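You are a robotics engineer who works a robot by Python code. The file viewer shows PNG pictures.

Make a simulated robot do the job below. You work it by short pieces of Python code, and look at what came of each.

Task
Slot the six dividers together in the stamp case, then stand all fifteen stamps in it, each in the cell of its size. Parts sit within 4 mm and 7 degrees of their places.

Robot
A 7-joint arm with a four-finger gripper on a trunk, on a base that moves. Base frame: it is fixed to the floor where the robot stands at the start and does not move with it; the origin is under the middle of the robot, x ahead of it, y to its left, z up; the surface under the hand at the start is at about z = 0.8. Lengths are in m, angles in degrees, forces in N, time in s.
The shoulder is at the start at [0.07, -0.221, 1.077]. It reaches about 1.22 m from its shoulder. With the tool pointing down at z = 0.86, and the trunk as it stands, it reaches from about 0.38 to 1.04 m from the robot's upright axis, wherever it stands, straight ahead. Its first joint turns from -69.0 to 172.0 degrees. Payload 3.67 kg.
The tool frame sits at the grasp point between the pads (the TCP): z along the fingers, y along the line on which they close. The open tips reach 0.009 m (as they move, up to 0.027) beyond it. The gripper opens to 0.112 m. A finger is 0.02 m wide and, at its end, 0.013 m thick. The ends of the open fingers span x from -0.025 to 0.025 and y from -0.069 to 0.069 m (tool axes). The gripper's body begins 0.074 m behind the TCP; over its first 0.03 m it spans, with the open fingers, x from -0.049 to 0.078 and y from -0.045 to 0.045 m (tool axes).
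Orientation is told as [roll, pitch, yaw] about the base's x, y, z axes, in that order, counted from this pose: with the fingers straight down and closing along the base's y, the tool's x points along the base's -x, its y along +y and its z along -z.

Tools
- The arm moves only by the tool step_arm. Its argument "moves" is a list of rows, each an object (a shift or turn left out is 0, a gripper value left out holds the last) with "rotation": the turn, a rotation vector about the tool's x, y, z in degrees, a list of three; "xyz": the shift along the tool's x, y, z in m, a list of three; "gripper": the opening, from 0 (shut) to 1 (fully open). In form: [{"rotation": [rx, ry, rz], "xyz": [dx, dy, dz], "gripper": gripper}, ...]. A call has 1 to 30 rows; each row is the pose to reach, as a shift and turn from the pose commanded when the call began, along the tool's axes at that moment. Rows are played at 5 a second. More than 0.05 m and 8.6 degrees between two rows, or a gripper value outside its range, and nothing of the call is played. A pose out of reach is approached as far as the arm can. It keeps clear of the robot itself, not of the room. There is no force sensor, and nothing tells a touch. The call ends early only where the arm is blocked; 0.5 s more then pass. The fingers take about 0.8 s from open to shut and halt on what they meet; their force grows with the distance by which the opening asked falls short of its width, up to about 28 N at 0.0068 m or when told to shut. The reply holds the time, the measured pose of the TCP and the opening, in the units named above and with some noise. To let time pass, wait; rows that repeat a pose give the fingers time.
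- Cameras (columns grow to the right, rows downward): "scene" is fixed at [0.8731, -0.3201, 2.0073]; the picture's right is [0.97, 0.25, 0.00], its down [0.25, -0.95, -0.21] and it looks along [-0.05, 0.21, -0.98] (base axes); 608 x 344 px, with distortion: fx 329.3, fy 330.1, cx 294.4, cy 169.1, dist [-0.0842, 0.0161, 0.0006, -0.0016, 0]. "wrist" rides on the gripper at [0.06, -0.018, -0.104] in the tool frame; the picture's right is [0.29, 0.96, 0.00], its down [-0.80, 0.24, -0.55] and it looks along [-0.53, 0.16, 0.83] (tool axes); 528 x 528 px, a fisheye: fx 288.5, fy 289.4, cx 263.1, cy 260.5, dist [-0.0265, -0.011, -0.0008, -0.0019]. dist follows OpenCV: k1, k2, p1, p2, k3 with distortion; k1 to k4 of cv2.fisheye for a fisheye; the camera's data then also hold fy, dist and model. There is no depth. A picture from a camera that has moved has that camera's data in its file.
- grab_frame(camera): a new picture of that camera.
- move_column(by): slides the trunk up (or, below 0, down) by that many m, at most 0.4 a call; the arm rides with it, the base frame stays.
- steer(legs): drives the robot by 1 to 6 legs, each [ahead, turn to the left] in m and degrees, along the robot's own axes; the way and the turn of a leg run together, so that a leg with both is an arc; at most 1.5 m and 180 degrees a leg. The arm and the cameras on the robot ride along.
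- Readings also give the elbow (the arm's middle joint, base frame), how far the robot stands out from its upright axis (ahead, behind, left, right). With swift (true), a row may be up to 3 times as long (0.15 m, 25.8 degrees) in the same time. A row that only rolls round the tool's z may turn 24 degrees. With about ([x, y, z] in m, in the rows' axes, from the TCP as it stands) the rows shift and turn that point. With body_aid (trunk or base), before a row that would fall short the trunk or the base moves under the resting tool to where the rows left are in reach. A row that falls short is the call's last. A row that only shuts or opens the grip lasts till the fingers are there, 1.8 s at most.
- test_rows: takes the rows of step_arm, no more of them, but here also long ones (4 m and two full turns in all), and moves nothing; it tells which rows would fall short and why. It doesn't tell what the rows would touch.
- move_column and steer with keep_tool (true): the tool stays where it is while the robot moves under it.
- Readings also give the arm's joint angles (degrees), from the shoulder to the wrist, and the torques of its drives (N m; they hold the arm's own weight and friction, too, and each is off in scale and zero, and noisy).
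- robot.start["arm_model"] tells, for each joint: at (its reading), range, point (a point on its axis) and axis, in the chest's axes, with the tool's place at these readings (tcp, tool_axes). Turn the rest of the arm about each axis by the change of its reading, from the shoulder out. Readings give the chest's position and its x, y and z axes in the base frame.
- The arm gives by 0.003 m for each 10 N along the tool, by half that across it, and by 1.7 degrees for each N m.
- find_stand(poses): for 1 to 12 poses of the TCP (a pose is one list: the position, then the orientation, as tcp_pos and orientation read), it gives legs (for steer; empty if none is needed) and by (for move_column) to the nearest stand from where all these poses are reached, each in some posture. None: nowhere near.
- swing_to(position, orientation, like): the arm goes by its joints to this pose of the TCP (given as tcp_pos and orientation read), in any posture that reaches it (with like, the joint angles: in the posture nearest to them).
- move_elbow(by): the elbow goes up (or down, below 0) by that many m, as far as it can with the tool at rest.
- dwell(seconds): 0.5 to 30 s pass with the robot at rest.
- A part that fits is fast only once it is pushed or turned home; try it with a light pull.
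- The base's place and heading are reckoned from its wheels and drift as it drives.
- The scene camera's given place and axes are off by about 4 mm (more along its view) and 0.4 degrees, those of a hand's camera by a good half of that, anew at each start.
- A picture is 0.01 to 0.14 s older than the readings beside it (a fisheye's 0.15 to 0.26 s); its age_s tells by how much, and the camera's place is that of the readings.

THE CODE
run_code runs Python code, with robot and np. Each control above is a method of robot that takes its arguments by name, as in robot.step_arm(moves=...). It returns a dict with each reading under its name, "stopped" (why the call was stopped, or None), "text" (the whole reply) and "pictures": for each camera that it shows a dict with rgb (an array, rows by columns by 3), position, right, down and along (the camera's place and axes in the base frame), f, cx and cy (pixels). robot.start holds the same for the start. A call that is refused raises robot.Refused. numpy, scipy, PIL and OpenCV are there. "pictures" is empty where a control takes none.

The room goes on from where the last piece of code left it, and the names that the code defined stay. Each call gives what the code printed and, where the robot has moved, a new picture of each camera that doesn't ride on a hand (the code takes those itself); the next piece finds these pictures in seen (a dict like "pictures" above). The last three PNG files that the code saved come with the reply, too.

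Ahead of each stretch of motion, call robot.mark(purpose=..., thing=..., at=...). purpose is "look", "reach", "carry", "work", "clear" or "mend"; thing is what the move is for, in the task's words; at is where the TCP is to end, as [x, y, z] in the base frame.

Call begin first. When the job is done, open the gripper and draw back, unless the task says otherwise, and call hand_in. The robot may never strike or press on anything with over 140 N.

Request:
begin()

```text
The code runs in /workdir/runs/start0.
time_s: 0.0
tcp_pos: [0.6536, -0.334, 1.0591]
orientation: [0.0, 0.1, 0.1]
gripper_width: 0.112
joint angles: [162.8, 12.9, -3.1, 110.9, -14.5, -51.8, 2.2]
joint torques: [24.49, -13.85, 3.61, -11.19, 0.06, 0.03, -0.06]
elbow: [0.2536, -0.3396, 1.5521]
trunk travel left (down, up): [-0.525, 0.315]
robot x, y, heading: [-0.0004, -0.0029, 0.4]
stands out: [0.709, 0.28, 0.3, 0.412]
chest position: [0.001, -0.0007, 1.0759]
chest axes: [[1.0, 0.0, -0.0001], [0.0, 1.0, 0.0004], [0.0001, -0.0004, 1.0]]
at 0 s; pictures: scene
```

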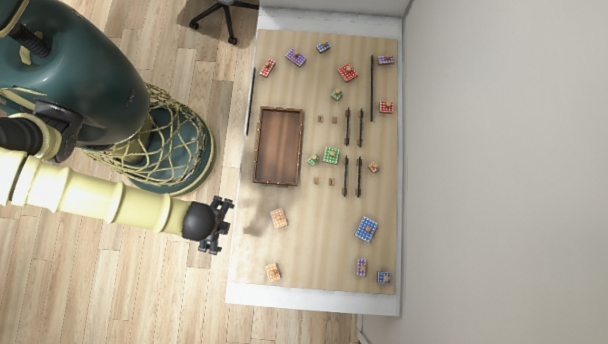

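```python
import numpy as np, cv2, json
from PIL import Image
print({k:v for k,v in robot.start.items() if k not in ('pictures',)})
r=robot.grab_frame(camera='scene'); print(r['text'])
p=r['pictures']['scene']; print({k:v for k,v in p.items() if k!='rgb'})
sc=[robot.grab_frame(camera='scene')['pictures']['scene']['rgb'] for i in range(12)]
avg=np.mean(sc,0).astype(np.uint8)
Image.fromarray(avg[20:310,225:410]).resize((185*5,290*5),Image.BICUBIC).save('s.png')
r=robot.grab_frame(camera='wrist'); w=r['pictures']['wrist']; print({k:v for k,v in w.items() if k!='rgb'})
Image.fromarray(w['rgb']).resize((1056,1056),Image.BICUBIC).save('w.png')
```

```text
{'stopped': None, 'text': 'time_s: 0.0\ntcp_pos: [0.6536, -0.334, 1.0591]\norientation: [0.0, 0.1, 0.1]\ngripper_width: 0.112\njoint angles: [162.8, 12.9, -3.1, 110.9, -14.5, -51.8, 2.2]\njoint torques: [24.49, -13.85, 3.61, -11.19, 0.06, 0.03, -0.06]\nelbow: [0.2536, -0.3396, 1.5521]\ntrunk travel left (down, up): [-0.525, 0.315]\nrobot x, y, heading: [-0.0004, -0.0029, 0.4]\nstands out: [0.709, 0.28, 0.3, 0.412]\nchest position: [0.001, -0.0007, 1.0759]\nchest axes: [[1.0, 0.0, -0.0001], [0.0, 1.0, 0.0004], [0.0001, -0.0004, 1.0]]', 'time_s': 0.0, 'tcp_pos': [0.6536, -0.334, 1.0591], 'orientation': [0.0, 0.1, 0.1], 'gripper_width': 0.112, 'joint angles': [162.8, 12.9, -3.1, 110.9, -14.5, -51.8, 2.2], 'joint torques': [24.49, -13.85, 3.61, -11.19, 0.06, 0.03, -0.06], 'elbow': [0.2536, -0.3396, 1.5521], 'trunk travel left (down, up)': [-0.525, 0.315], 'robot x, y, heading': [-0.0004, -0.0029, 0.4], 'stands out': [0.709, 0.28, 0.3, 0.412], 'chest position': [0.001, -0.0007, 1.0759], 'chest axes': [[1.0, 0.0, -0.0001], [0.0, 1.0, 0.0004], [0.0001, -0.0004, 1.0]], 'arm_model': {'at': [162.85, 12.87, -3.14, 110.94, -14.48, -51.76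, 2.15], 'range': [[-66.0, 170.0], [-23.0, 147.0], [-147.0, 147.0], [2.0, 144.0], [-164.0, 164.0], [-115.0, 115.0], [-172.0, 172.0]], 'point': [[0.0698, -0.1358, 0.0001], [0.0698, -0.2211, 0.0002], [0.1147, -0.2558, 0.1455], [0.254, -0.3387, 0.4734], [0.3969, -0.3424, 0.4062], [0.6531, -0.3328, 0.2043], [0.6531, -0.3328, 0.1493]], 'axis': [[0.0, -1.0, 0.0004], [0.9556, -0.0001, -0.2948], [0.2874, -0.2224, 0.9316], [0.1179, 0.9735, 0.196], [0.7851, 0.0295, -0.6187], [0.0379, -0.9993, 0.0004], [0.0003, -0.0004, -1.0]], 'slides': [False, False, False, False, False, False, False], 'tcp': [0.6532, -0.3329, -0.0172], 'tool_axes': [[-1.0, -0.0003, -0.0003], [-0.0003, 1.0, -0.0004], [0.0003, -0.0004, -1.0]]}}
taken
{'position': array([ 0.8731, -0.3201,  2.0073]), 'right': array([0.9674, 0.2532, 0.    ]), 'down': array([ 0.2474, -0.9453, -0.2129]), 'along': array([-0.0539,  0.2059, -0.9771]), 'f': 329.3, 'cx': 294.4, 'cy': 169.1, 'fy': 330.1, 'dist': array([-0.0842,  0.0161,  0.0006, -0.0016,  0.    ]), 'model': 'radial', 'age_s': 0.108}
{'position': array([ 0.5944, -0.3521,  1.1625]), 'right': array([-0.2888,  0.9574,  0.    ]), 'down': array([0.797 , 0.2404, 0.5541]), 'along': array([ 0.5304,  0.16  , -0.8325]), 'f': 288.5, 'cx': 263.1, 'cy': 260.5, 'fy': 289.4, 'dist': array([-0.0265, -0.011 , -0.0008, -0.0019]), 'model': 'fisheye', 'age_s': 0.177}
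at 0 s; pictures: s.png, w.png
```

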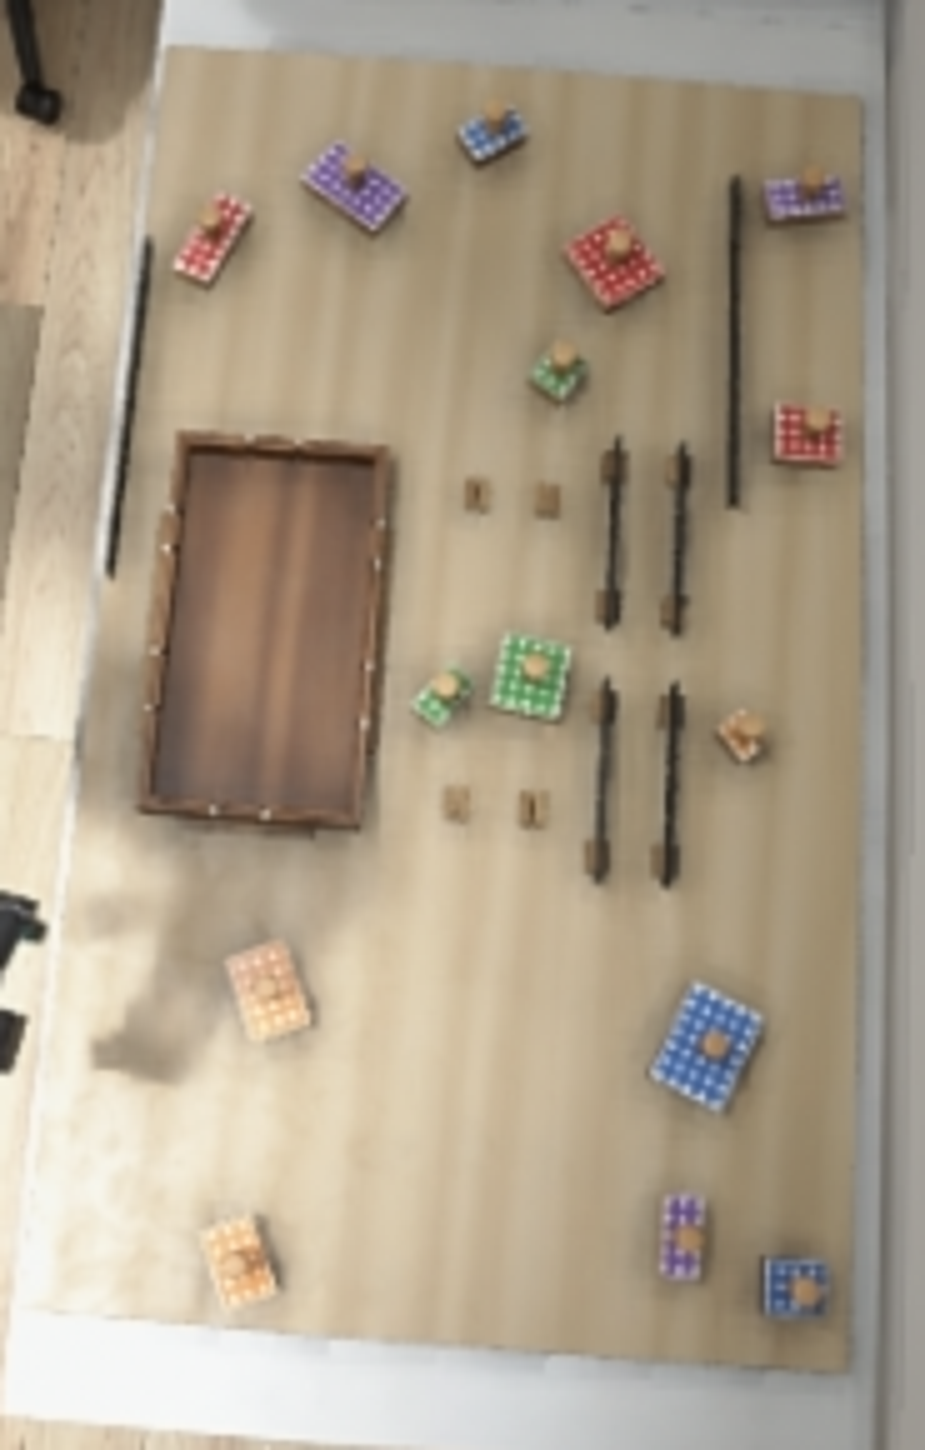

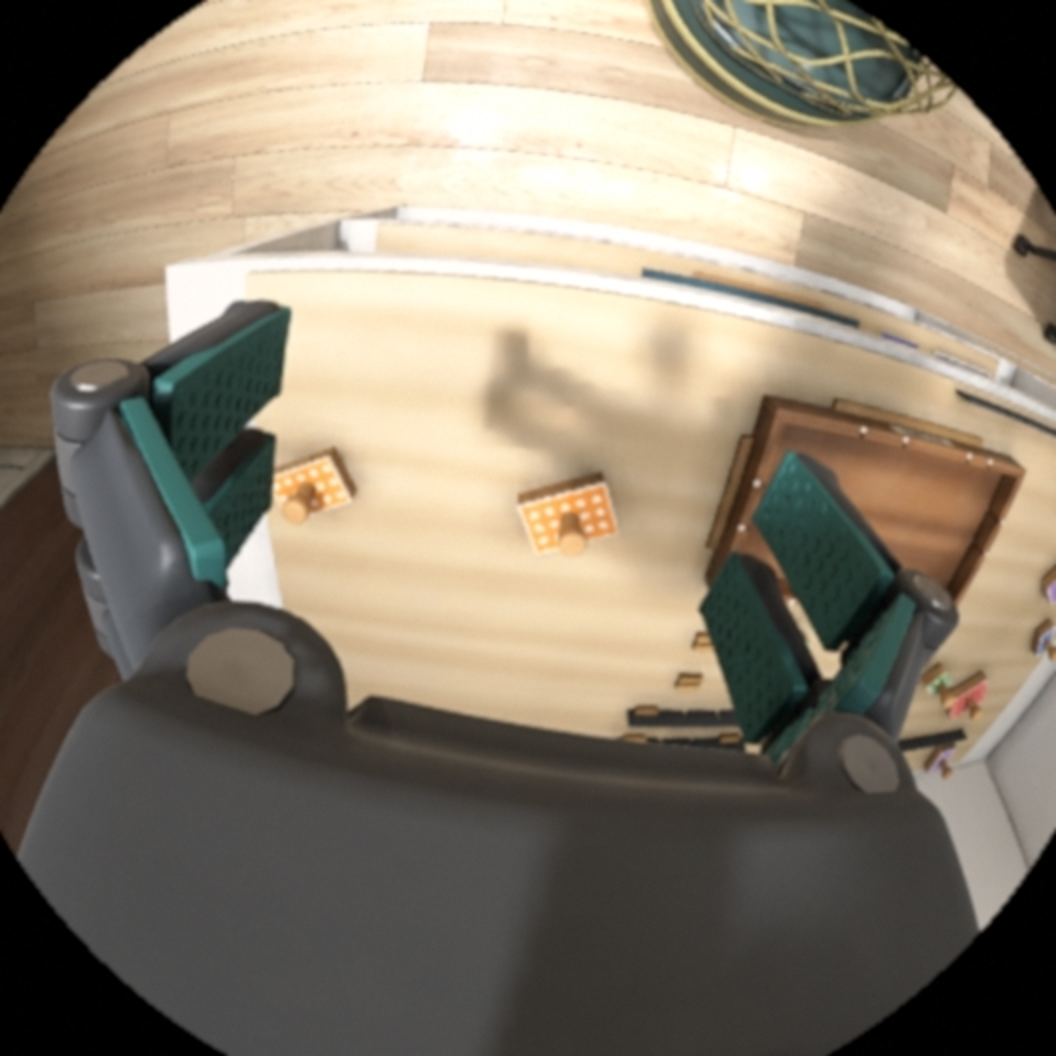

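```python
from scipy.spatial.transform import Rotation as Rot
def proj(c,P):
    P=np.asarray(P,float); sh=P.shape[:-1]; P=P.reshape(-1,3)-c['position']
    x=P@c['right']; y=P@c['down']; z=P@c['along']
    d=c['dist']
    if c['model']=='fisheye':
        r=np.hypot(x,y)+1e-12; th=np.arctan2(r,z); t2=th*th
        td=th*(1+d[0]*t2+d[1]*t2**2+d[2]*t2**3+d[3]*t2**4)
        u=c['f']*td*x/r+c['cx']; v=c['fy']*td*y/r+c['cy']
    else:
        a=x/z;b=y/z;r2=a*a+b*b;k=1+d[0]*r2+d[1]*r2*r2+d[4]*r2**3
        u=c['f']*(a*k+2*d[2]*a*b+d[3]*(r2+2*a*a))+c['cx']; v=c['fy']*(b*k+d[2]*(r2+2*b*b)+2*d[3]*a*b)+c['cy']
    return np.stack([u,v],-1).reshape(*sh,2)
def ray(c,uv):
    uv=np.asarray(uv,float).reshape(-1,1,2); K=np.array([[c['f'],0,c['cx']],[0,c['fy'],c['cy']],[0,0,1]])
    if c['model']=='fisheye':
        a=(uv[:,0,0]-c['cx'])/c['f']; b=(uv[:,0,1]-c['cy'])/c['fy']; td=np.hypot(a,b)+1e-12; th=td.copy(); d=c['dist']
        for i in range(20):
            t2=th*th; th=td/(1+d[0]*t2+d[1]*t2**2+d[2]*t2**3+d[3]*t2**4)
        v=np.stack([np.sin(th)*a/td,np.sin(th)*b/td,np.cos(th)],1)
    else:
        n=cv2.undistortPoints(uv,K,np.array(c['dist'])).reshape(-1,2); v=np.c_[n,np.ones(len(n))]
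    D=v@np.array([c['right'],c['down'],c['along']]); return D/np.linalg.norm(D,axis=1,keepdims=True)
def onz(c,uv,z):
    D=ray(c,uv); t=(z-c['position'][2])/D[:,2]; return c['position']+D*t[:,None]
def ortho(c,x0,x1,y0,y1,z,res=0.001,grid=0.05,img=None):
    # picture: up = +x, left = +y
    xs=np.arange(x1,x0,-res); ys=np.arange(y1,y0,-res)
    X,Y=np.meshgrid(xs,ys,indexing='ij'); uv=proj(c,np.stack([X,Y,np.full_like(X,z)],-1)).astype(np.float32)
    o=cv2.remap(c['rgb'] if img is None else img,uv[...,0],uv[...,1],cv2.INTER_CUBIC)
    o=np.ascontiguousarray(o)
    if grid:
        for x in np.arange(np.ceil(x0/grid)*grid,x1,grid):
            r=int(round((x1-x)/res)); cv2.line(o,(0,r),(12,r),(255,0,0),1); cv2.putText(o,'%.2f'%x,(14,r+4),0,0.4,(255,0,0),1)
            for y in np.arange(np.ceil(y0/grid)*grid,y1,grid):
                cv2.circle(o,(int(round((y1-y)/res)),r),1,(0,0,255),-1)
        for y in np.arange(np.ceil(y0/grid)*grid,y1,grid):
            q=int(round((y1-y)/res)); cv2.line(o,(q,0),(q,12),(255,0,0),1); cv2.putText(o,'%.2f'%y,(q-16,24),0,0.4,(255,0,0),1)
    return o
def save(o,n): Image.fromarray(o).save(n)
def grab(cam,n=6):
    ps=[robot.grab_frame(camera=cam)['pictures'][cam] for i in range(n)]
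    c=dict(ps[-1]); c['rgb']=np.clip(np.mean([p['rgb'] for p in ps],0)+.5,0,255).astype(np.uint8)
    for k in ('position','right','down','along'): c[k]=np.mean([p[k] for p in ps],0)
    return c
S0=grab('scene',20); W0=grab('wrist',10)
save(ortho(S0,0.45,1.3,-0.6,0.6,0.8,0.001),'s.png')
save(ortho(W0,0.45,1.3,-0.6,0.6,0.8,0.001),'w.png')
print(W0['position'],W0['along'], [robot.grab_frame(camera='wrist')['pictures']['wrist']['position'] for i in range(3)])
```

```text
[ 0.5944 -0.3521  1.1625] [ 0.5304  0.16   -0.8325] [array([ 0.5944, -0.3521,  1.1625]), array([ 0.5944, -0.3521,  1.1625]), array([ 0.5944, -0.3521,  1.1625])]
at 0 s; pictures: s.png, w.png
```

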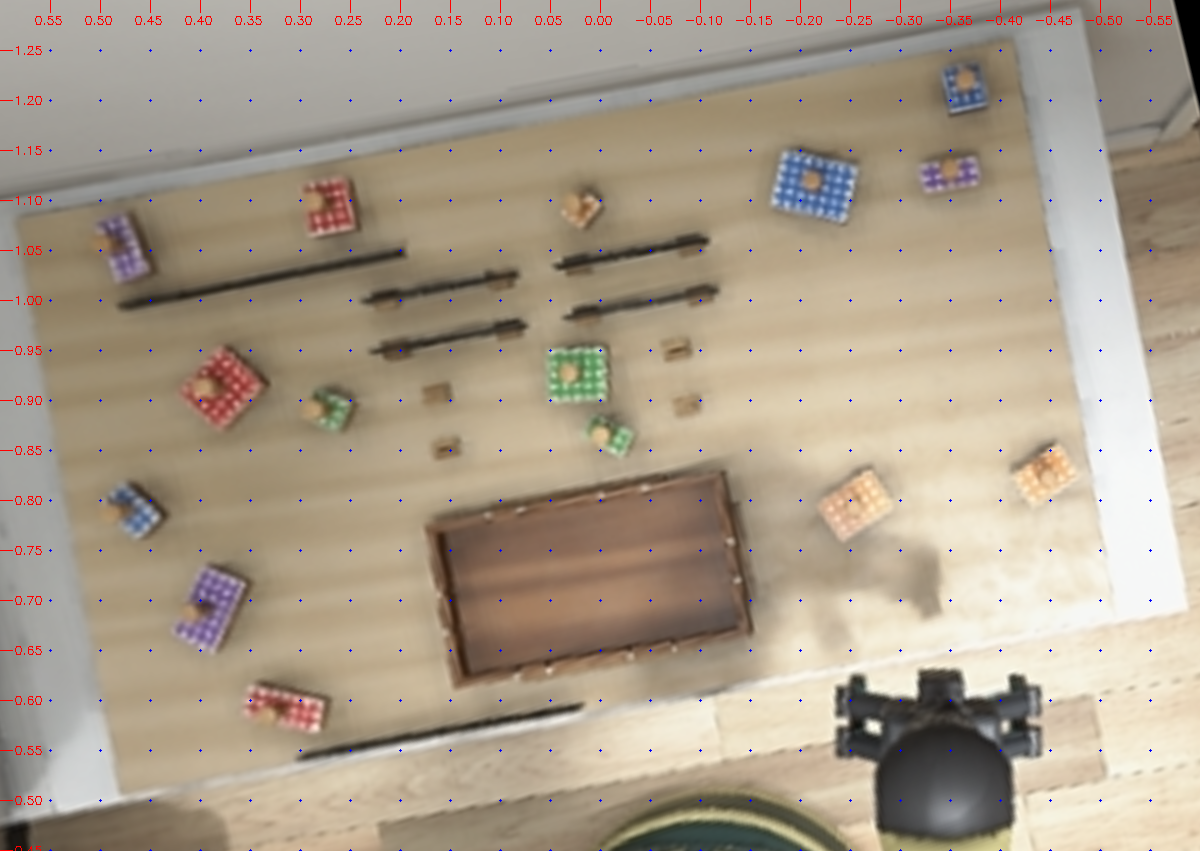

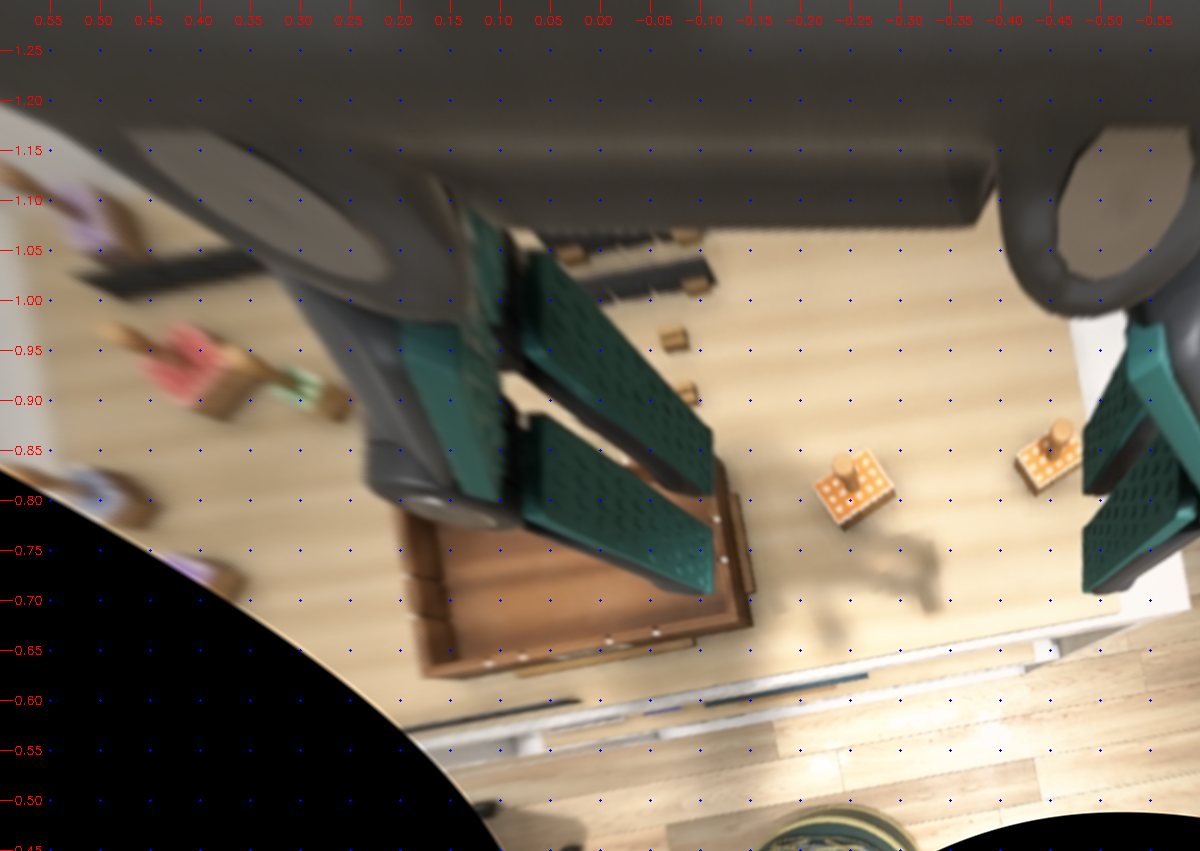

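```python
def crop(c,u0,v0,u1,v1,s,n=None):
    o=cv2.resize(c['rgb'][v0:v1,u0:u1],None,fx=s,fy=s,interpolation=cv2.INTER_CUBIC)
    if n: save(o,n)
    return o
crop(W0,330,170,528,410,5,'a.png')
crop(S0,240,90,390,210,8,'b.png')
crop(W0,110,210,330,300,5,'c.png')
```

```text
at 0 s; pictures: a.png, b.png, c.png
```

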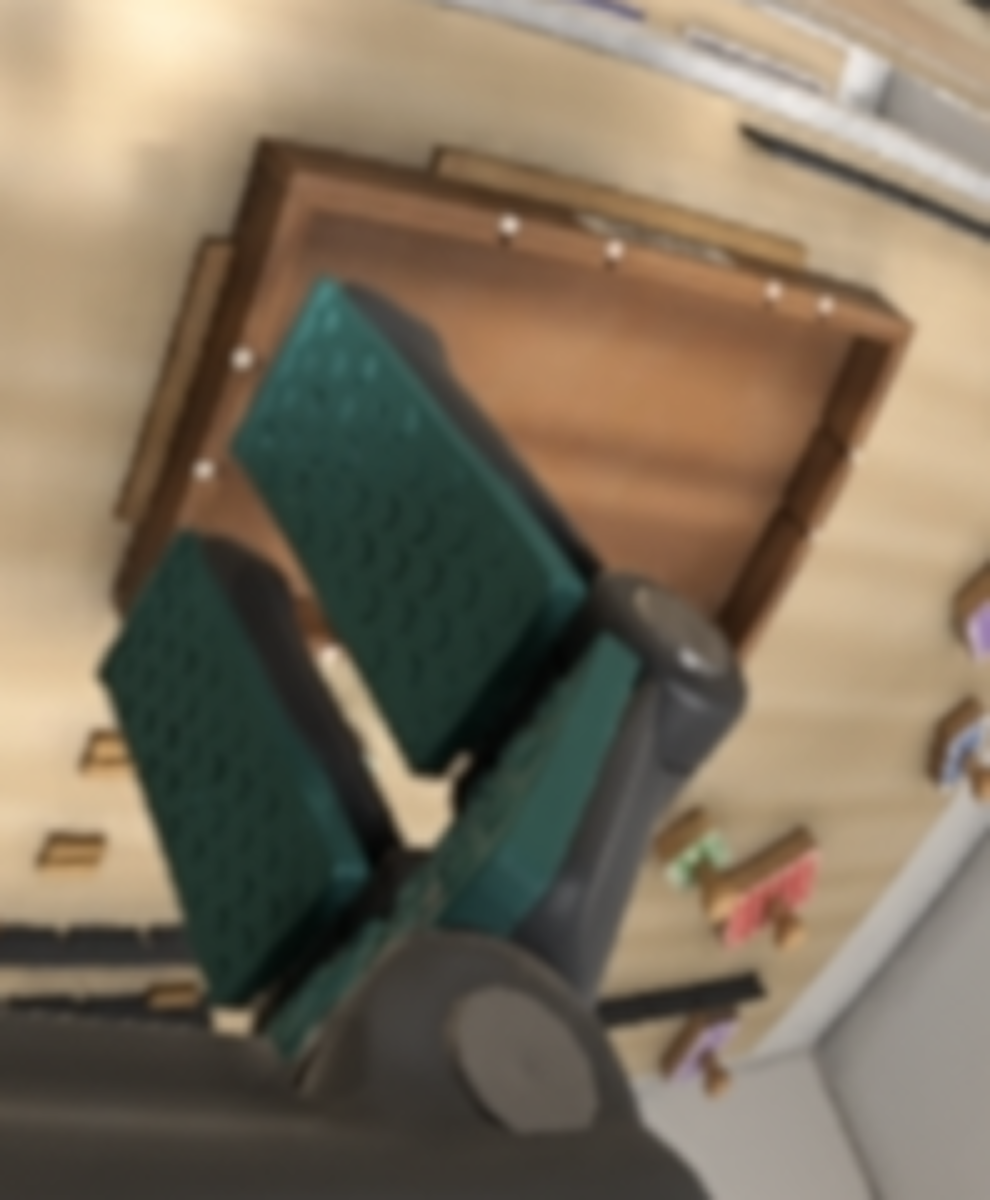

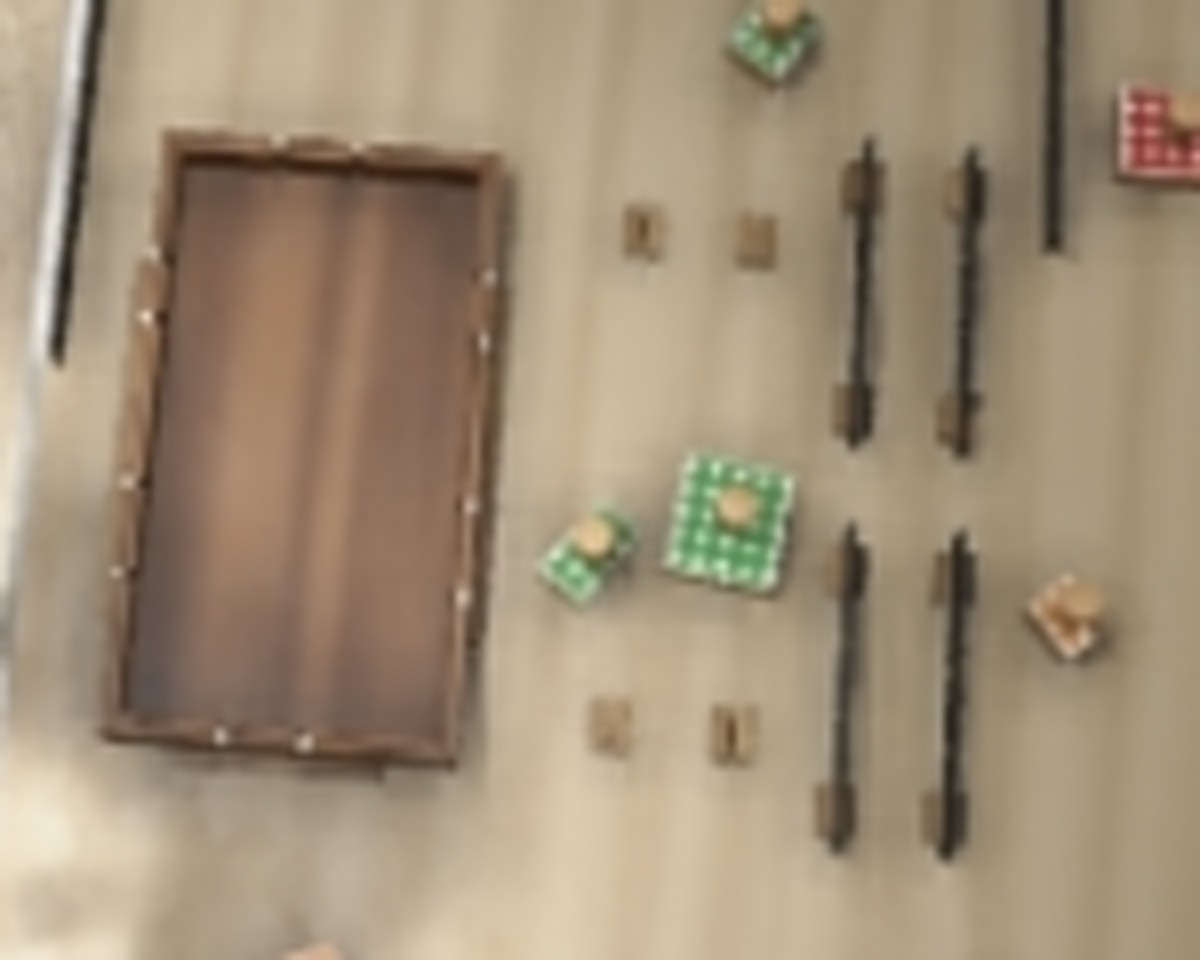

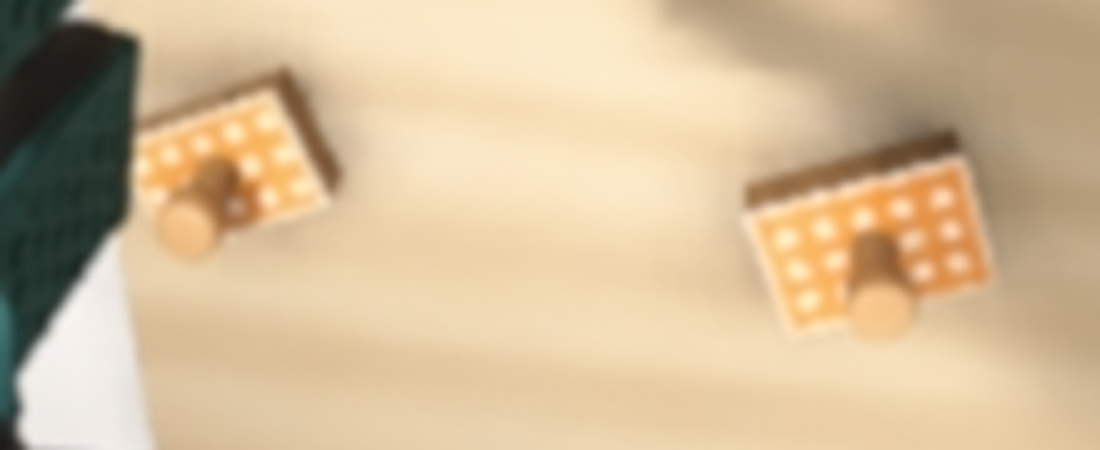

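```python
from scipy.optimize import least_squares
AM=robot.start['arm_model']; Q0=np.array(AM['at']); AX=np.array(AM['axis']); AX/=np.linalg.norm(AX,axis=1,keepdims=True); PT=np.array(AM['point']); RNG=np.array(AM['range'])
R0=np.diag([-1.,1,-1])
def Rz(d): return Rot.from_euler('z',d,degrees=True).as_matrix()
def ori2R(o): return Rot.from_euler('xyz',o,degrees=True).as_matrix()@R0
def R2ori(R): return Rot.from_matrix(R@R0).as_euler('xyz',degrees=True)
def fk(q,full=False):
    R=np.eye(3); t=np.zeros(3); pts=[]
    for i in range(7):
        pts.append(R@PT[i]+t)
        Ri=Rot.from_rotvec(AX[i]*np.radians(q[i]-Q0[i])).as_matrix()
        t=t+R@(PT[i]-Ri@PT[i]); R=R@Ri
    p=R@np.array(AM['tcp'])+t; Rt=R@np.array(AM['tool_axes']).T
    return (p,Rt,np.array(pts)) if full else (p,Rt)
def ik(p,R,q0):
    def f(q):
        pp,RR=fk(q); return np.r_[(pp-p)*1000,Rot.from_matrix(RR@R.T).as_rotvec()*300,(q-q0)*0.003]
    s=least_squares(f,np.clip(q0,RNG[:,0]+3.1,RNG[:,1]-3.1),bounds=(RNG[:,0]+3,RNG[:,1]-3))
    return s.x,np.linalg.norm(s.fun[:6])
targets={'nearL':(0.568,0.155,0.84,100),'farL':(1.02,0.33,0.84,100),'sh1':(0.965,0.15,.84,100),'sh4':(1.047,-0.03,.84,100),'caseN':(0.70,0,0.84,100),'caseA':(0.74,-0.06,0.84,10),'caseB':(0.65,0.12,0.86,10),'s1':(1.05,0.47,0.87,30),'s2':(1.09,0.265,.87,10),'s6':(1.21,-0.365,.87,0),'s6h':(1.21,-0.365,.95,0),'s13':(0.598,0.305,.87,30),'s15':(.825,-.445,.87,0),'s11':(.79,.455,.87,20)}
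for (bx,by,H) in [(0.118,0.044,35),(0.15,0.04,30),(0.17,0.04,25)]:
    print(bx,by,H)
    for k,(x,y,z,yaw) in targets.items():
        p=Rz(-H)@(np.array([x,y,z])-[bx,by,1.076]); R=Rz(yaw-H)@R0
        q,e=ik(p,R,Q0); print('  ',k,q.round(0),round(e,1),'r_axis %.2f'%np.hypot(*p[:2]), 'elbow',fk(q,1)[2][3].round(2))
ks=['nearL','farL','caseN','caseA','caseB','s1','s2','s6','s6h','s13','s15','s11']
print(robot.find_stand(poses=[[*targets[k][:3],0,0,targets[k][3]] for k in ks])['text'])
```

```text
0.118 0.044 35
   nearL [153.  -6.   7. 141.   8. -15. -64.] 30.4 r_axis 0.46 elbow [ 0.33 -0.16  0.45]
   farL [124.  16.  15.  76. -27. -53. -52.] 0.0 r_axis 0.95 elbow [ 0.51 -0.35  0.25]
   sh1 [137.  29.   7.  99. -38. -44. -50.] 0.0 r_axis 0.85 elbow [ 0.41 -0.47  0.31]
   sh4 [142.  42.  -2.  92. -42. -49. -65.] 0.0 r_axis 0.93 elbow [ 0.34 -0.57  0.28]
   caseN [159.  25. -13. 140. -57. -22. -32.] 0.0 r_axis 0.58 elbow [ 0.27 -0.45  0.42]
   caseA [156.  17. -26. 137. -13. -15.   8.] 0.0 r_axis 0.63 elbow [ 0.3  -0.39  0.44]
   caseB [156.   1.  -3. 140.   1. -15.  21.] 0.0 r_axis 0.54 elbow [ 0.32 -0.23  0.46]
   s1 [115.   0.   6.  50.  -6. -65.  10.] 0.0 r_axis 1.02 elbow [ 0.56 -0.22  0.18]
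   s2 [124.  11.  -2.  69.  -6. -55.  18.] 0.0 r_axis 1.00 elbow [ 0.51 -0.32  0.26]
   s6 [128.  52. -14.  47. -17. -68.  -9.] 0.0 r_axis 1.17 elbow [ 0.34 -0.63  0.17]
   s6h [133.  50. -16.  45. -18. -73.  -9.] 0.0 r_axis 1.17 elbow [ 0.33 -0.63  0.2 ]
   s13 [153.  -9.  16. 129.   2. -23.  22.] 0.0 r_axis 0.55 elbow [ 0.33 -0.13  0.44]
   s15 [167.  34. -64. 111.  -4. -33. -30.] 0.0 r_axis 0.86 elbow [ 0.18 -0.54  0.4 ]
   s11 [137. -10.   9.  94.   2. -42.  27.] 0.0 r_axis 0.79 elbow [ 0.45 -0.12  0.35]
0.15 0.04 30
   nearL [155. -11.  15. 141.  13. -16. -64.] 29.9 r_axis 0.43 elbow [ 0.32 -0.11  0.45]
   farL [124.  10.  18.  77. -27. -52. -51.] 0.0 r_axis 0.92 elbow [ 0.52 -0.3   0.26]
   sh1 [136.  23.  11. 100. -37. -42. -49.] 0.0 r_axis 0.82 elbow [ 0.43 -0.42  0.32]
   sh4 [139.  37.   3.  95. -41. -47. -63.] 0.0 r_axis 0.90 elbow [ 0.37 -0.53  0.29]
   caseN [154.  10. -10. 141. -18. -13. -65.] 6.3 r_axis 0.55 elbow [ 0.32 -0.31  0.45]
   caseA [155.  13. -19. 139. -12. -14.   9.] 0.0 r_axis 0.60 elbow [ 0.32 -0.35  0.44]
   caseB [156.  -3.   5. 141.   3. -15.  23.] 0.0 r_axis 0.51 elbow [ 0.31 -0.19  0.46]
   s1 [115.  -6.   8.  51.  -5. -65.  11.] 0.0 r_axis 1.00 elbow [ 0.55 -0.16  0.19]
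   s2 [125.   5.   1.  71.  -5. -54.  19.] 0.0 r_axis 0.97 elbow [ 0.52 -0.27  0.27]
   s6 [129.  46. -13.  54. -17. -64.  -8.] 0.0 r_axis 1.13 elbow [ 0.37 -0.6   0.2 ]
   s6h [134.  44. -15.  53. -18. -69.  -8.] 0.0 r_axis 1.13 elbow [ 0.36 -0.59  0.23]
   s13 [155. -13.  23. 128.   3. -24.  24.] 0.0 r_axis 0.52 elbow [ 0.31 -0.09  0.44]
   s15 [167.  33. -58. 115. -10. -31. -24.] 0.0 r_axis 0.83 elbow [ 0.18 -0.53  0.41]
   s11 [138. -16.  14.  93.   3. -42.  28.] 0.0 r_axis 0.76 elbow [ 0.43 -0.07  0.35]
0.17 0.04 25
   nearL [156. -14.  21. 141.  15. -15. -64.] 24.3 r_axis 0.41 elbow [ 0.3  -0.08  0.45]
   farL [123.   5.  21.  76. -26. -52. -50.] 0.0 r_axis 0.90 elbow [ 0.52 -0.25  0.25]
   sh1 [134.  18.  15. 100. -37. -42. -48.] 0.0 r_axis 0.80 elbow [ 0.45 -0.37  0.32]
   sh4 [136.  32.   7.  95. -40. -46. -62.] 0.0 r_axis 0.88 elbow [ 0.4  -0.49  0.3 ]
   caseN [153.   5.  -4. 141. -14. -13. -67.] 7.0 r_axis 0.53 elbow [ 0.33 -0.27  0.45]
   caseA [154.   9. -13. 139. -11. -14.  10.] 0.0 r_axis 0.58 elbow [ 0.33 -0.31  0.44]
   caseB [156.  -6.  11. 140.   4. -15.  24.] 0.0 r_axis 0.49 elbow [ 0.31 -0.16  0.46]
   s1 [115. -12.  10.  49.  -5. -65.  12.] 0.0 r_axis 0.98 elbow [ 0.55 -0.11  0.18]
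   s2 [125.  -0.   4.  70.  -4. -54.  20.] 0.0 r_axis 0.95 elbow [ 0.52 -0.22  0.27]
   s6 [127.  40. -11.  57. -16. -62.  -7.] 0.0 r_axis 1.12 elbow [ 0.4  -0.56  0.21]
   s6h [132.  39. -12.  56. -16. -68.  -7.] 0.0 r_axis 1.12 elbow [ 0.39 -0.56  0.24]
   s13 [156. -16.  29. 127.   4. -24.  24.] 0.0 r_axis 0.50 elbow [ 0.3  -0.06  0.44]
   s15 [167.  32. -50. 117. -18. -31. -17.] 0.0 r_axis 0.82 elbow [ 0.19 -0.52  0.41]
   s11 [139. -20.  18.  92.   3. -43.  29.] 0.0 r_axis 0.75 elbow [ 0.42 -0.03  0.34]
legs: [[0.0, -33.7], [0.2704, 0.0], [0.0, 93.7]]
by: 0.2
at 0 s; pictures: scene
```

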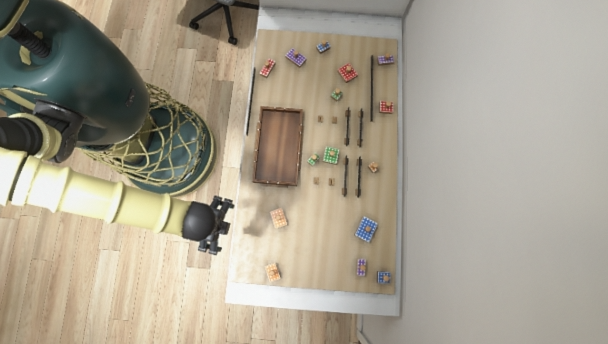

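```python
def sw(q4):
    q=Q0.copy(); q[3]=q4; pts=fk(q,1)[2]; return np.linalg.norm(pts[5]-pts[1])
print([(a,round(sw(a),3)) for a in (2,10,20,30,40,50,120,130,135,140,144)])
near=np.array([(0.568,0.155,0.83),(0.568,0.155,0.90),(0.66,0.05,0.95),(0.68,-0.08,0.95),(0.69,0,0.90),(0.598,0.305,0.95)])
far=np.array([(1.05,0.47,0.86),(1.21,-0.365,0.86),(1.05,0.47,0.95),(1.21,-0.365,0.95)])
for dz in (0,0.05,0.1,0.15,0.2,0.25,0.3):
    best=None
    for sx in np.arange(0.15,0.45,0.005):
        for sy in np.arange(-0.2,0.05,0.005):
            S=np.array([sx,sy,1.076+dz-0.2215])
            m=min(np.linalg.norm(near-S,axis=1).min()-sw(144),sw(10)-np.linalg.norm(far-S,axis=1).max())
            if best is None or m>best[0]: best=(m,sx,sy)
    print(dz,np.round(best,3))
```

```text
[(2, np.float64(1.001)), (10, np.float64(1.003)), (20, np.float64(0.997)), (30, np.float64(0.985)), (40, np.float64(0.965)), (50, np.float64(0.937)), (120, np.float64(0.564)), (130, np.float64(0.49)), (135, np.float64(0.452)), (140, np.float64(0.413)), (144, np.float64(0.381))]
0 [ 0.023  0.29  -0.14 ]
0.05 [ 0.025  0.28  -0.13 ]
0.1 [ 0.024  0.275 -0.12 ]
0.15 [ 0.025  0.28  -0.115]
0.2 [ 0.024  0.29  -0.11 ]
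0.25 [ 0.026  0.305 -0.11 ]
0.3 [ 0.03   0.325 -0.105]
at 0 s; pictures: none, as the robot has not moved
```

```python
from scipy.spatial.transform import Slerp
def orth(M):
    u,s,vt=np.linalg.svd(M); return u@vt
def camR(c): return orth(np.array([c['right'],c['down'],c['along']]).T)
Rt0=orth(np.array(AM['tool_axes']).T); Rt0=R0.copy()
RM=Rt0.T@camR(W0); PM=np.array([0.06,-0.018,-0.104])
def toolpose(c):
    R=camR(c)@RM.T; return c['position']-R@PM,R
CMD={'p':toolpose(W0)[0],'R':toolpose(W0)[1],'g':1.0}
LOG=[]
def Ry(yaw): return Rz(yaw)@R0
def plan(wps,vmax=0.044,wmax=7.8,blend=0.04,ease=True,nmin=1):
    # wps: (pos, yaw or R, grip or None, [vmax of the leg]); rounded corners, eased ends
    P=[CMD['p']];Rs=[CMD['R']];G=[CMD['g']];V=[]
    for w in wps:
        P.append(np.array(w[0],float)); Rs.append(Rs[-1] if w[1] is None else (Ry(w[1]) if np.isscalar(w[1]) else w[1])); G.append(G[-1] if len(w)<3 or w[2] is None else w[2]); V.append(w[3] if len(w)>3 else vmax)
    P=np.array(P); n=len(P)
    rv=[Rot.from_matrix(Rs[i+1]@Rs[i].T).as_rotvec() for i in range(n-1)]
    L=np.linalg.norm(np.diff(P,axis=0),axis=1)
    D=np.array([max(L[i]/V[i],np.degrees(np.linalg.norm(rv[i]))/wmax,1e-3) for i in range(n-1)]); T=np.r_[0,np.cumsum(D)]
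    hw=[0]+[min(0.45*D[i-1],0.45*D[i],blend/max(L[i-1]/D[i-1],L[i]/D[i],1e-6)) for i in range(1,n-1)]+[0]
    def ramp(t,t0,h):
        if h<=1e-9: return max(t-t0,0)
        return 0 if t<t0-h else (t-t0 if t>t0+h else (t-t0+h)**2/(4*h))
    def at(t):
        s=np.array([(ramp(t,T[i],hw[i])-ramp(t,T[i+1],hw[i+1]))/D[i] for i in range(n-1)])
        p=P[0]+s@np.diff(P,axis=0); R=Rs[0]
        for i in range(n-1): R=Rot.from_rotvec(rv[i]*s[i]).as_matrix()@R
        return p,R,G[0]+s@np.diff(G)
    tot=T[-1]
    if ease and tot>1.5:
        N=max(int(np.ceil(tot+1.0)),nmin); w=np.ones(N); w[0]=0.55; w[-1]=0.45
    else:
        N=max(int(np.ceil(tot)),nmin); w=np.ones(N)
    ts=np.cumsum(w)/w.sum()*tot
    return [at(t) for t in ts]
def rows_of(ps):
    return [{'xyz':(CMD['R'].T@(p-CMD['p'])).tolist(),'rotation':np.degrees(Rot.from_matrix(CMD['R'].T@R).as_rotvec()).tolist(),'gripper':float(np.clip(g,0,1))} for p,R,g in ps]
def play(ps,show=True):
    global LAST
    while ps:
        part,ps=ps[:30],ps[30:]
        r=robot.step_arm(moves=rows_of(part)); LAST=r
        CMD['p'],CMD['R'],CMD['g']=part[-1]
        LOG.append((CMD['p'].copy(),CMD['R'].copy(),r['tcp_pos'],r['orientation'],r['joint angles'],r['joint torques']))
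        if r['stopped']:
            print('STOPPED',r['text']); return r
    if show: print('t',r['time_s'],'cmd',CMD['p'].round(4),R2ori(CMD['R']).round(2),'meas',r['tcp_pos'],r['orientation'],'w',r['gripper_width'],'q',r['joint angles'],'tq',r['joint torques'])
    return r
def go(wps,**k): return play(plan(wps,**k))
def test(wps,**k): print(robot.test_rows(moves=rows_of(plan(wps,**k))[:30])['text'])
print(CMD, robot.grab_frame(camera='wrist').keys())
test([((0.73,-0.12,1.0),45,1),((0.66,0.05,0.97),85,1),((0.568,0.155,0.92),100.4,.4),((0.568,0.155,0.83),100.4,.3)])
```

```text
{'p': array([ 0.6544, -0.3341,  1.0585]), 'R': array([[-1.00000000e+00, -8.21391659e-17,  4.42005137e-17],
       [ 8.21391659e-17,  1.00000000e+00, -3.84272607e-17],
       [ 4.42005137e-17,  3.84272607e-17, -1.00000000e+00]]), 'g': 1.0} dict_keys(['stopped', 'text', 'taken', 'pictures'])
every row is in reach
at 0 s; pictures: scene
```

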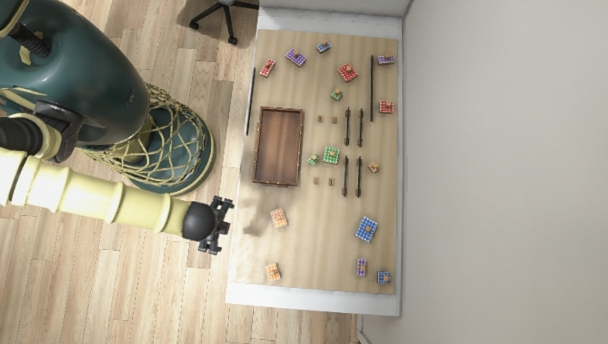

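```python
robot.mark(purpose='reach',thing='near long divider',at=[0.568,0.155,0.83])
go([((0.73,-0.09,0.975),45,1)])
W1=grab('wrist',8); print(toolpose(W1)[0].round(4),R2ori(toolpose(W1)[1]).round(2))
crop(W1,0,0,528,528,2,'a.png')
save(ortho(W1,0.52,1.12,-0.3,0.4,0.8,0.0006),'b.png')
```

```text
t 2.1 cmd [ 0.73  -0.09   0.975] [ 0.  0. 45.] meas [0.7278, -0.0889, 0.9758] [0.0, 0.0, 44.9] w 0.112 q [146.3, 5.6, 20.4, 102.7, -21.2, -48.6, -16.2] tq [32.09, 2.93, 6.54, -10.71, 0.15, -0.02, 0.0]
[ 0.7305 -0.0904  0.9753] [-2.000e-02  1.000e-02  4.487e+01]
at 2 s; pictures: scene, a.png, b.png
```

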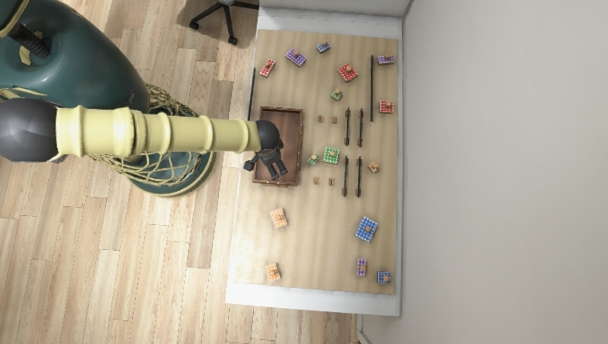

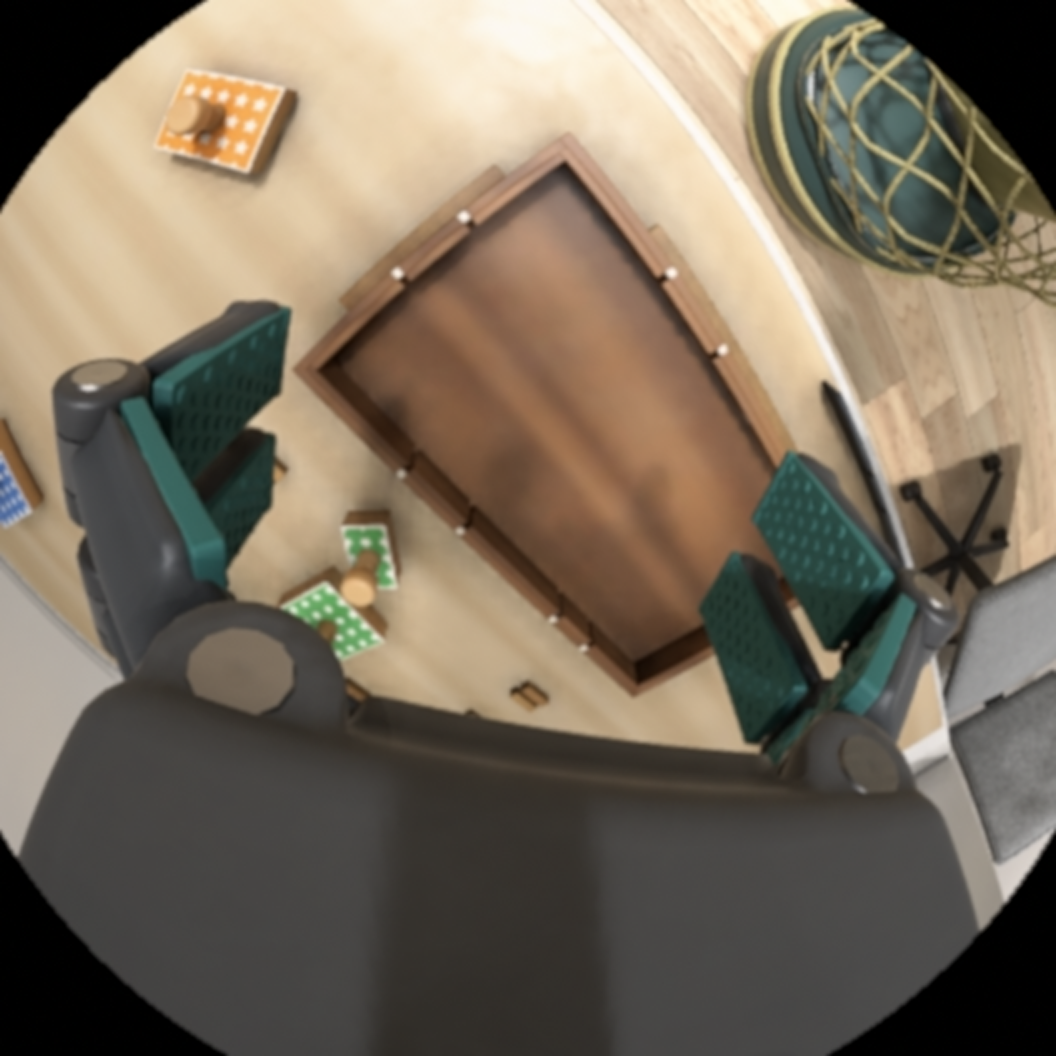

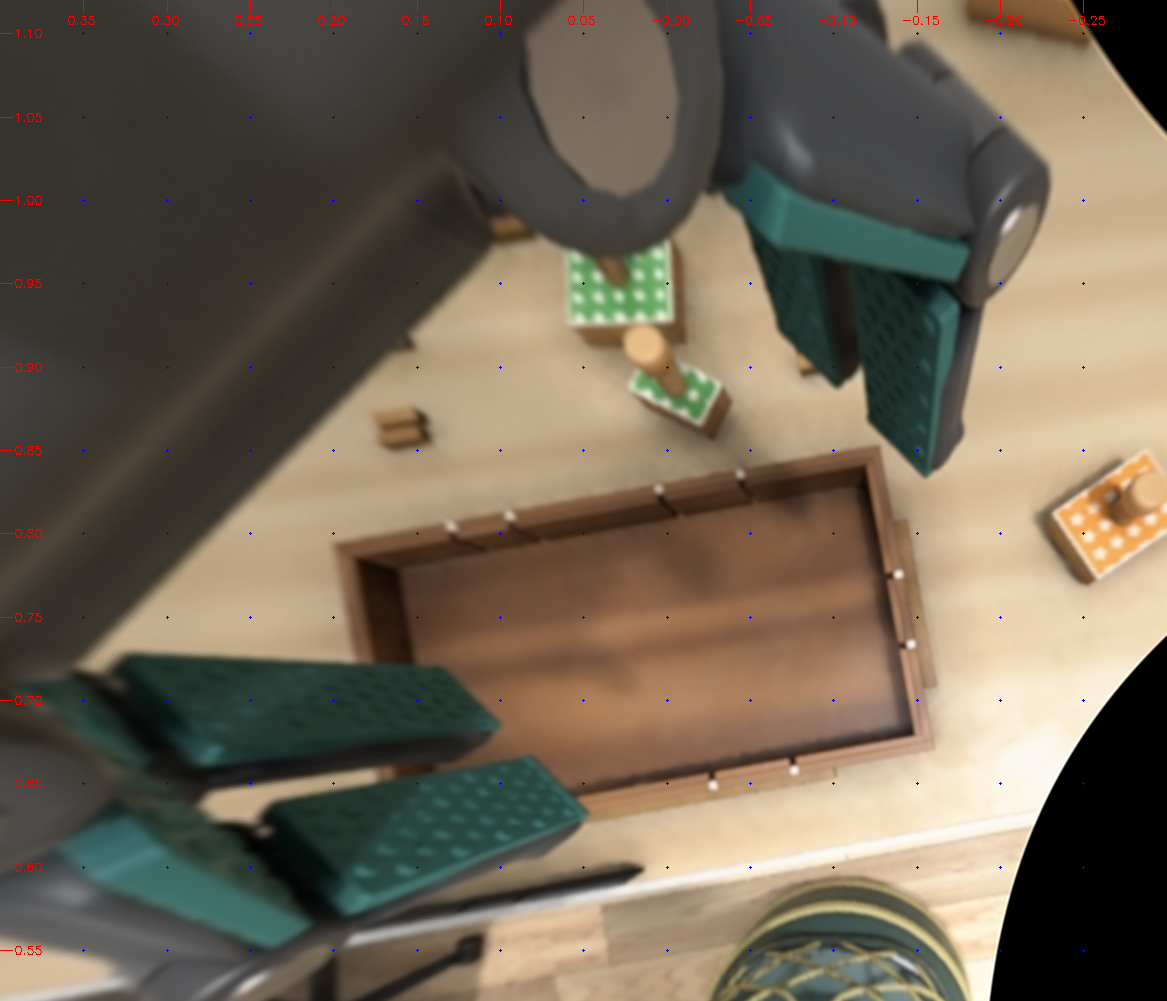

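```python
go([((0.675,0.09,0.95),88,1)])
W2=grab('wrist',8); print(toolpose(W2)[0].round(4),R2ori(toolpose(W2)[1]).round(2))
crop(W2,0,0,528,528,2,'a.png')
save(ortho(W2,0.5,0.9,-0.1,0.4,0.8,0.0004),'b.png')
```

```text
t 3.9 cmd [0.675 0.09  0.95 ] [ 0.  0. 88.] meas [0.6746, 0.0917, 0.9497] [0.1, 0.2, 88.0] w 0.112 q [141.1, -0.9, 36.7, 101.8, -29.2, -49.1, -37.3] tq [32.15, 13.89, 8.41, -9.97, 0.03, -0.05, -0.07]
[0.677  0.0906 0.9496] [ 0.11  0.2  87.99]
at 4 s; pictures: scene, a.png, b.png
```

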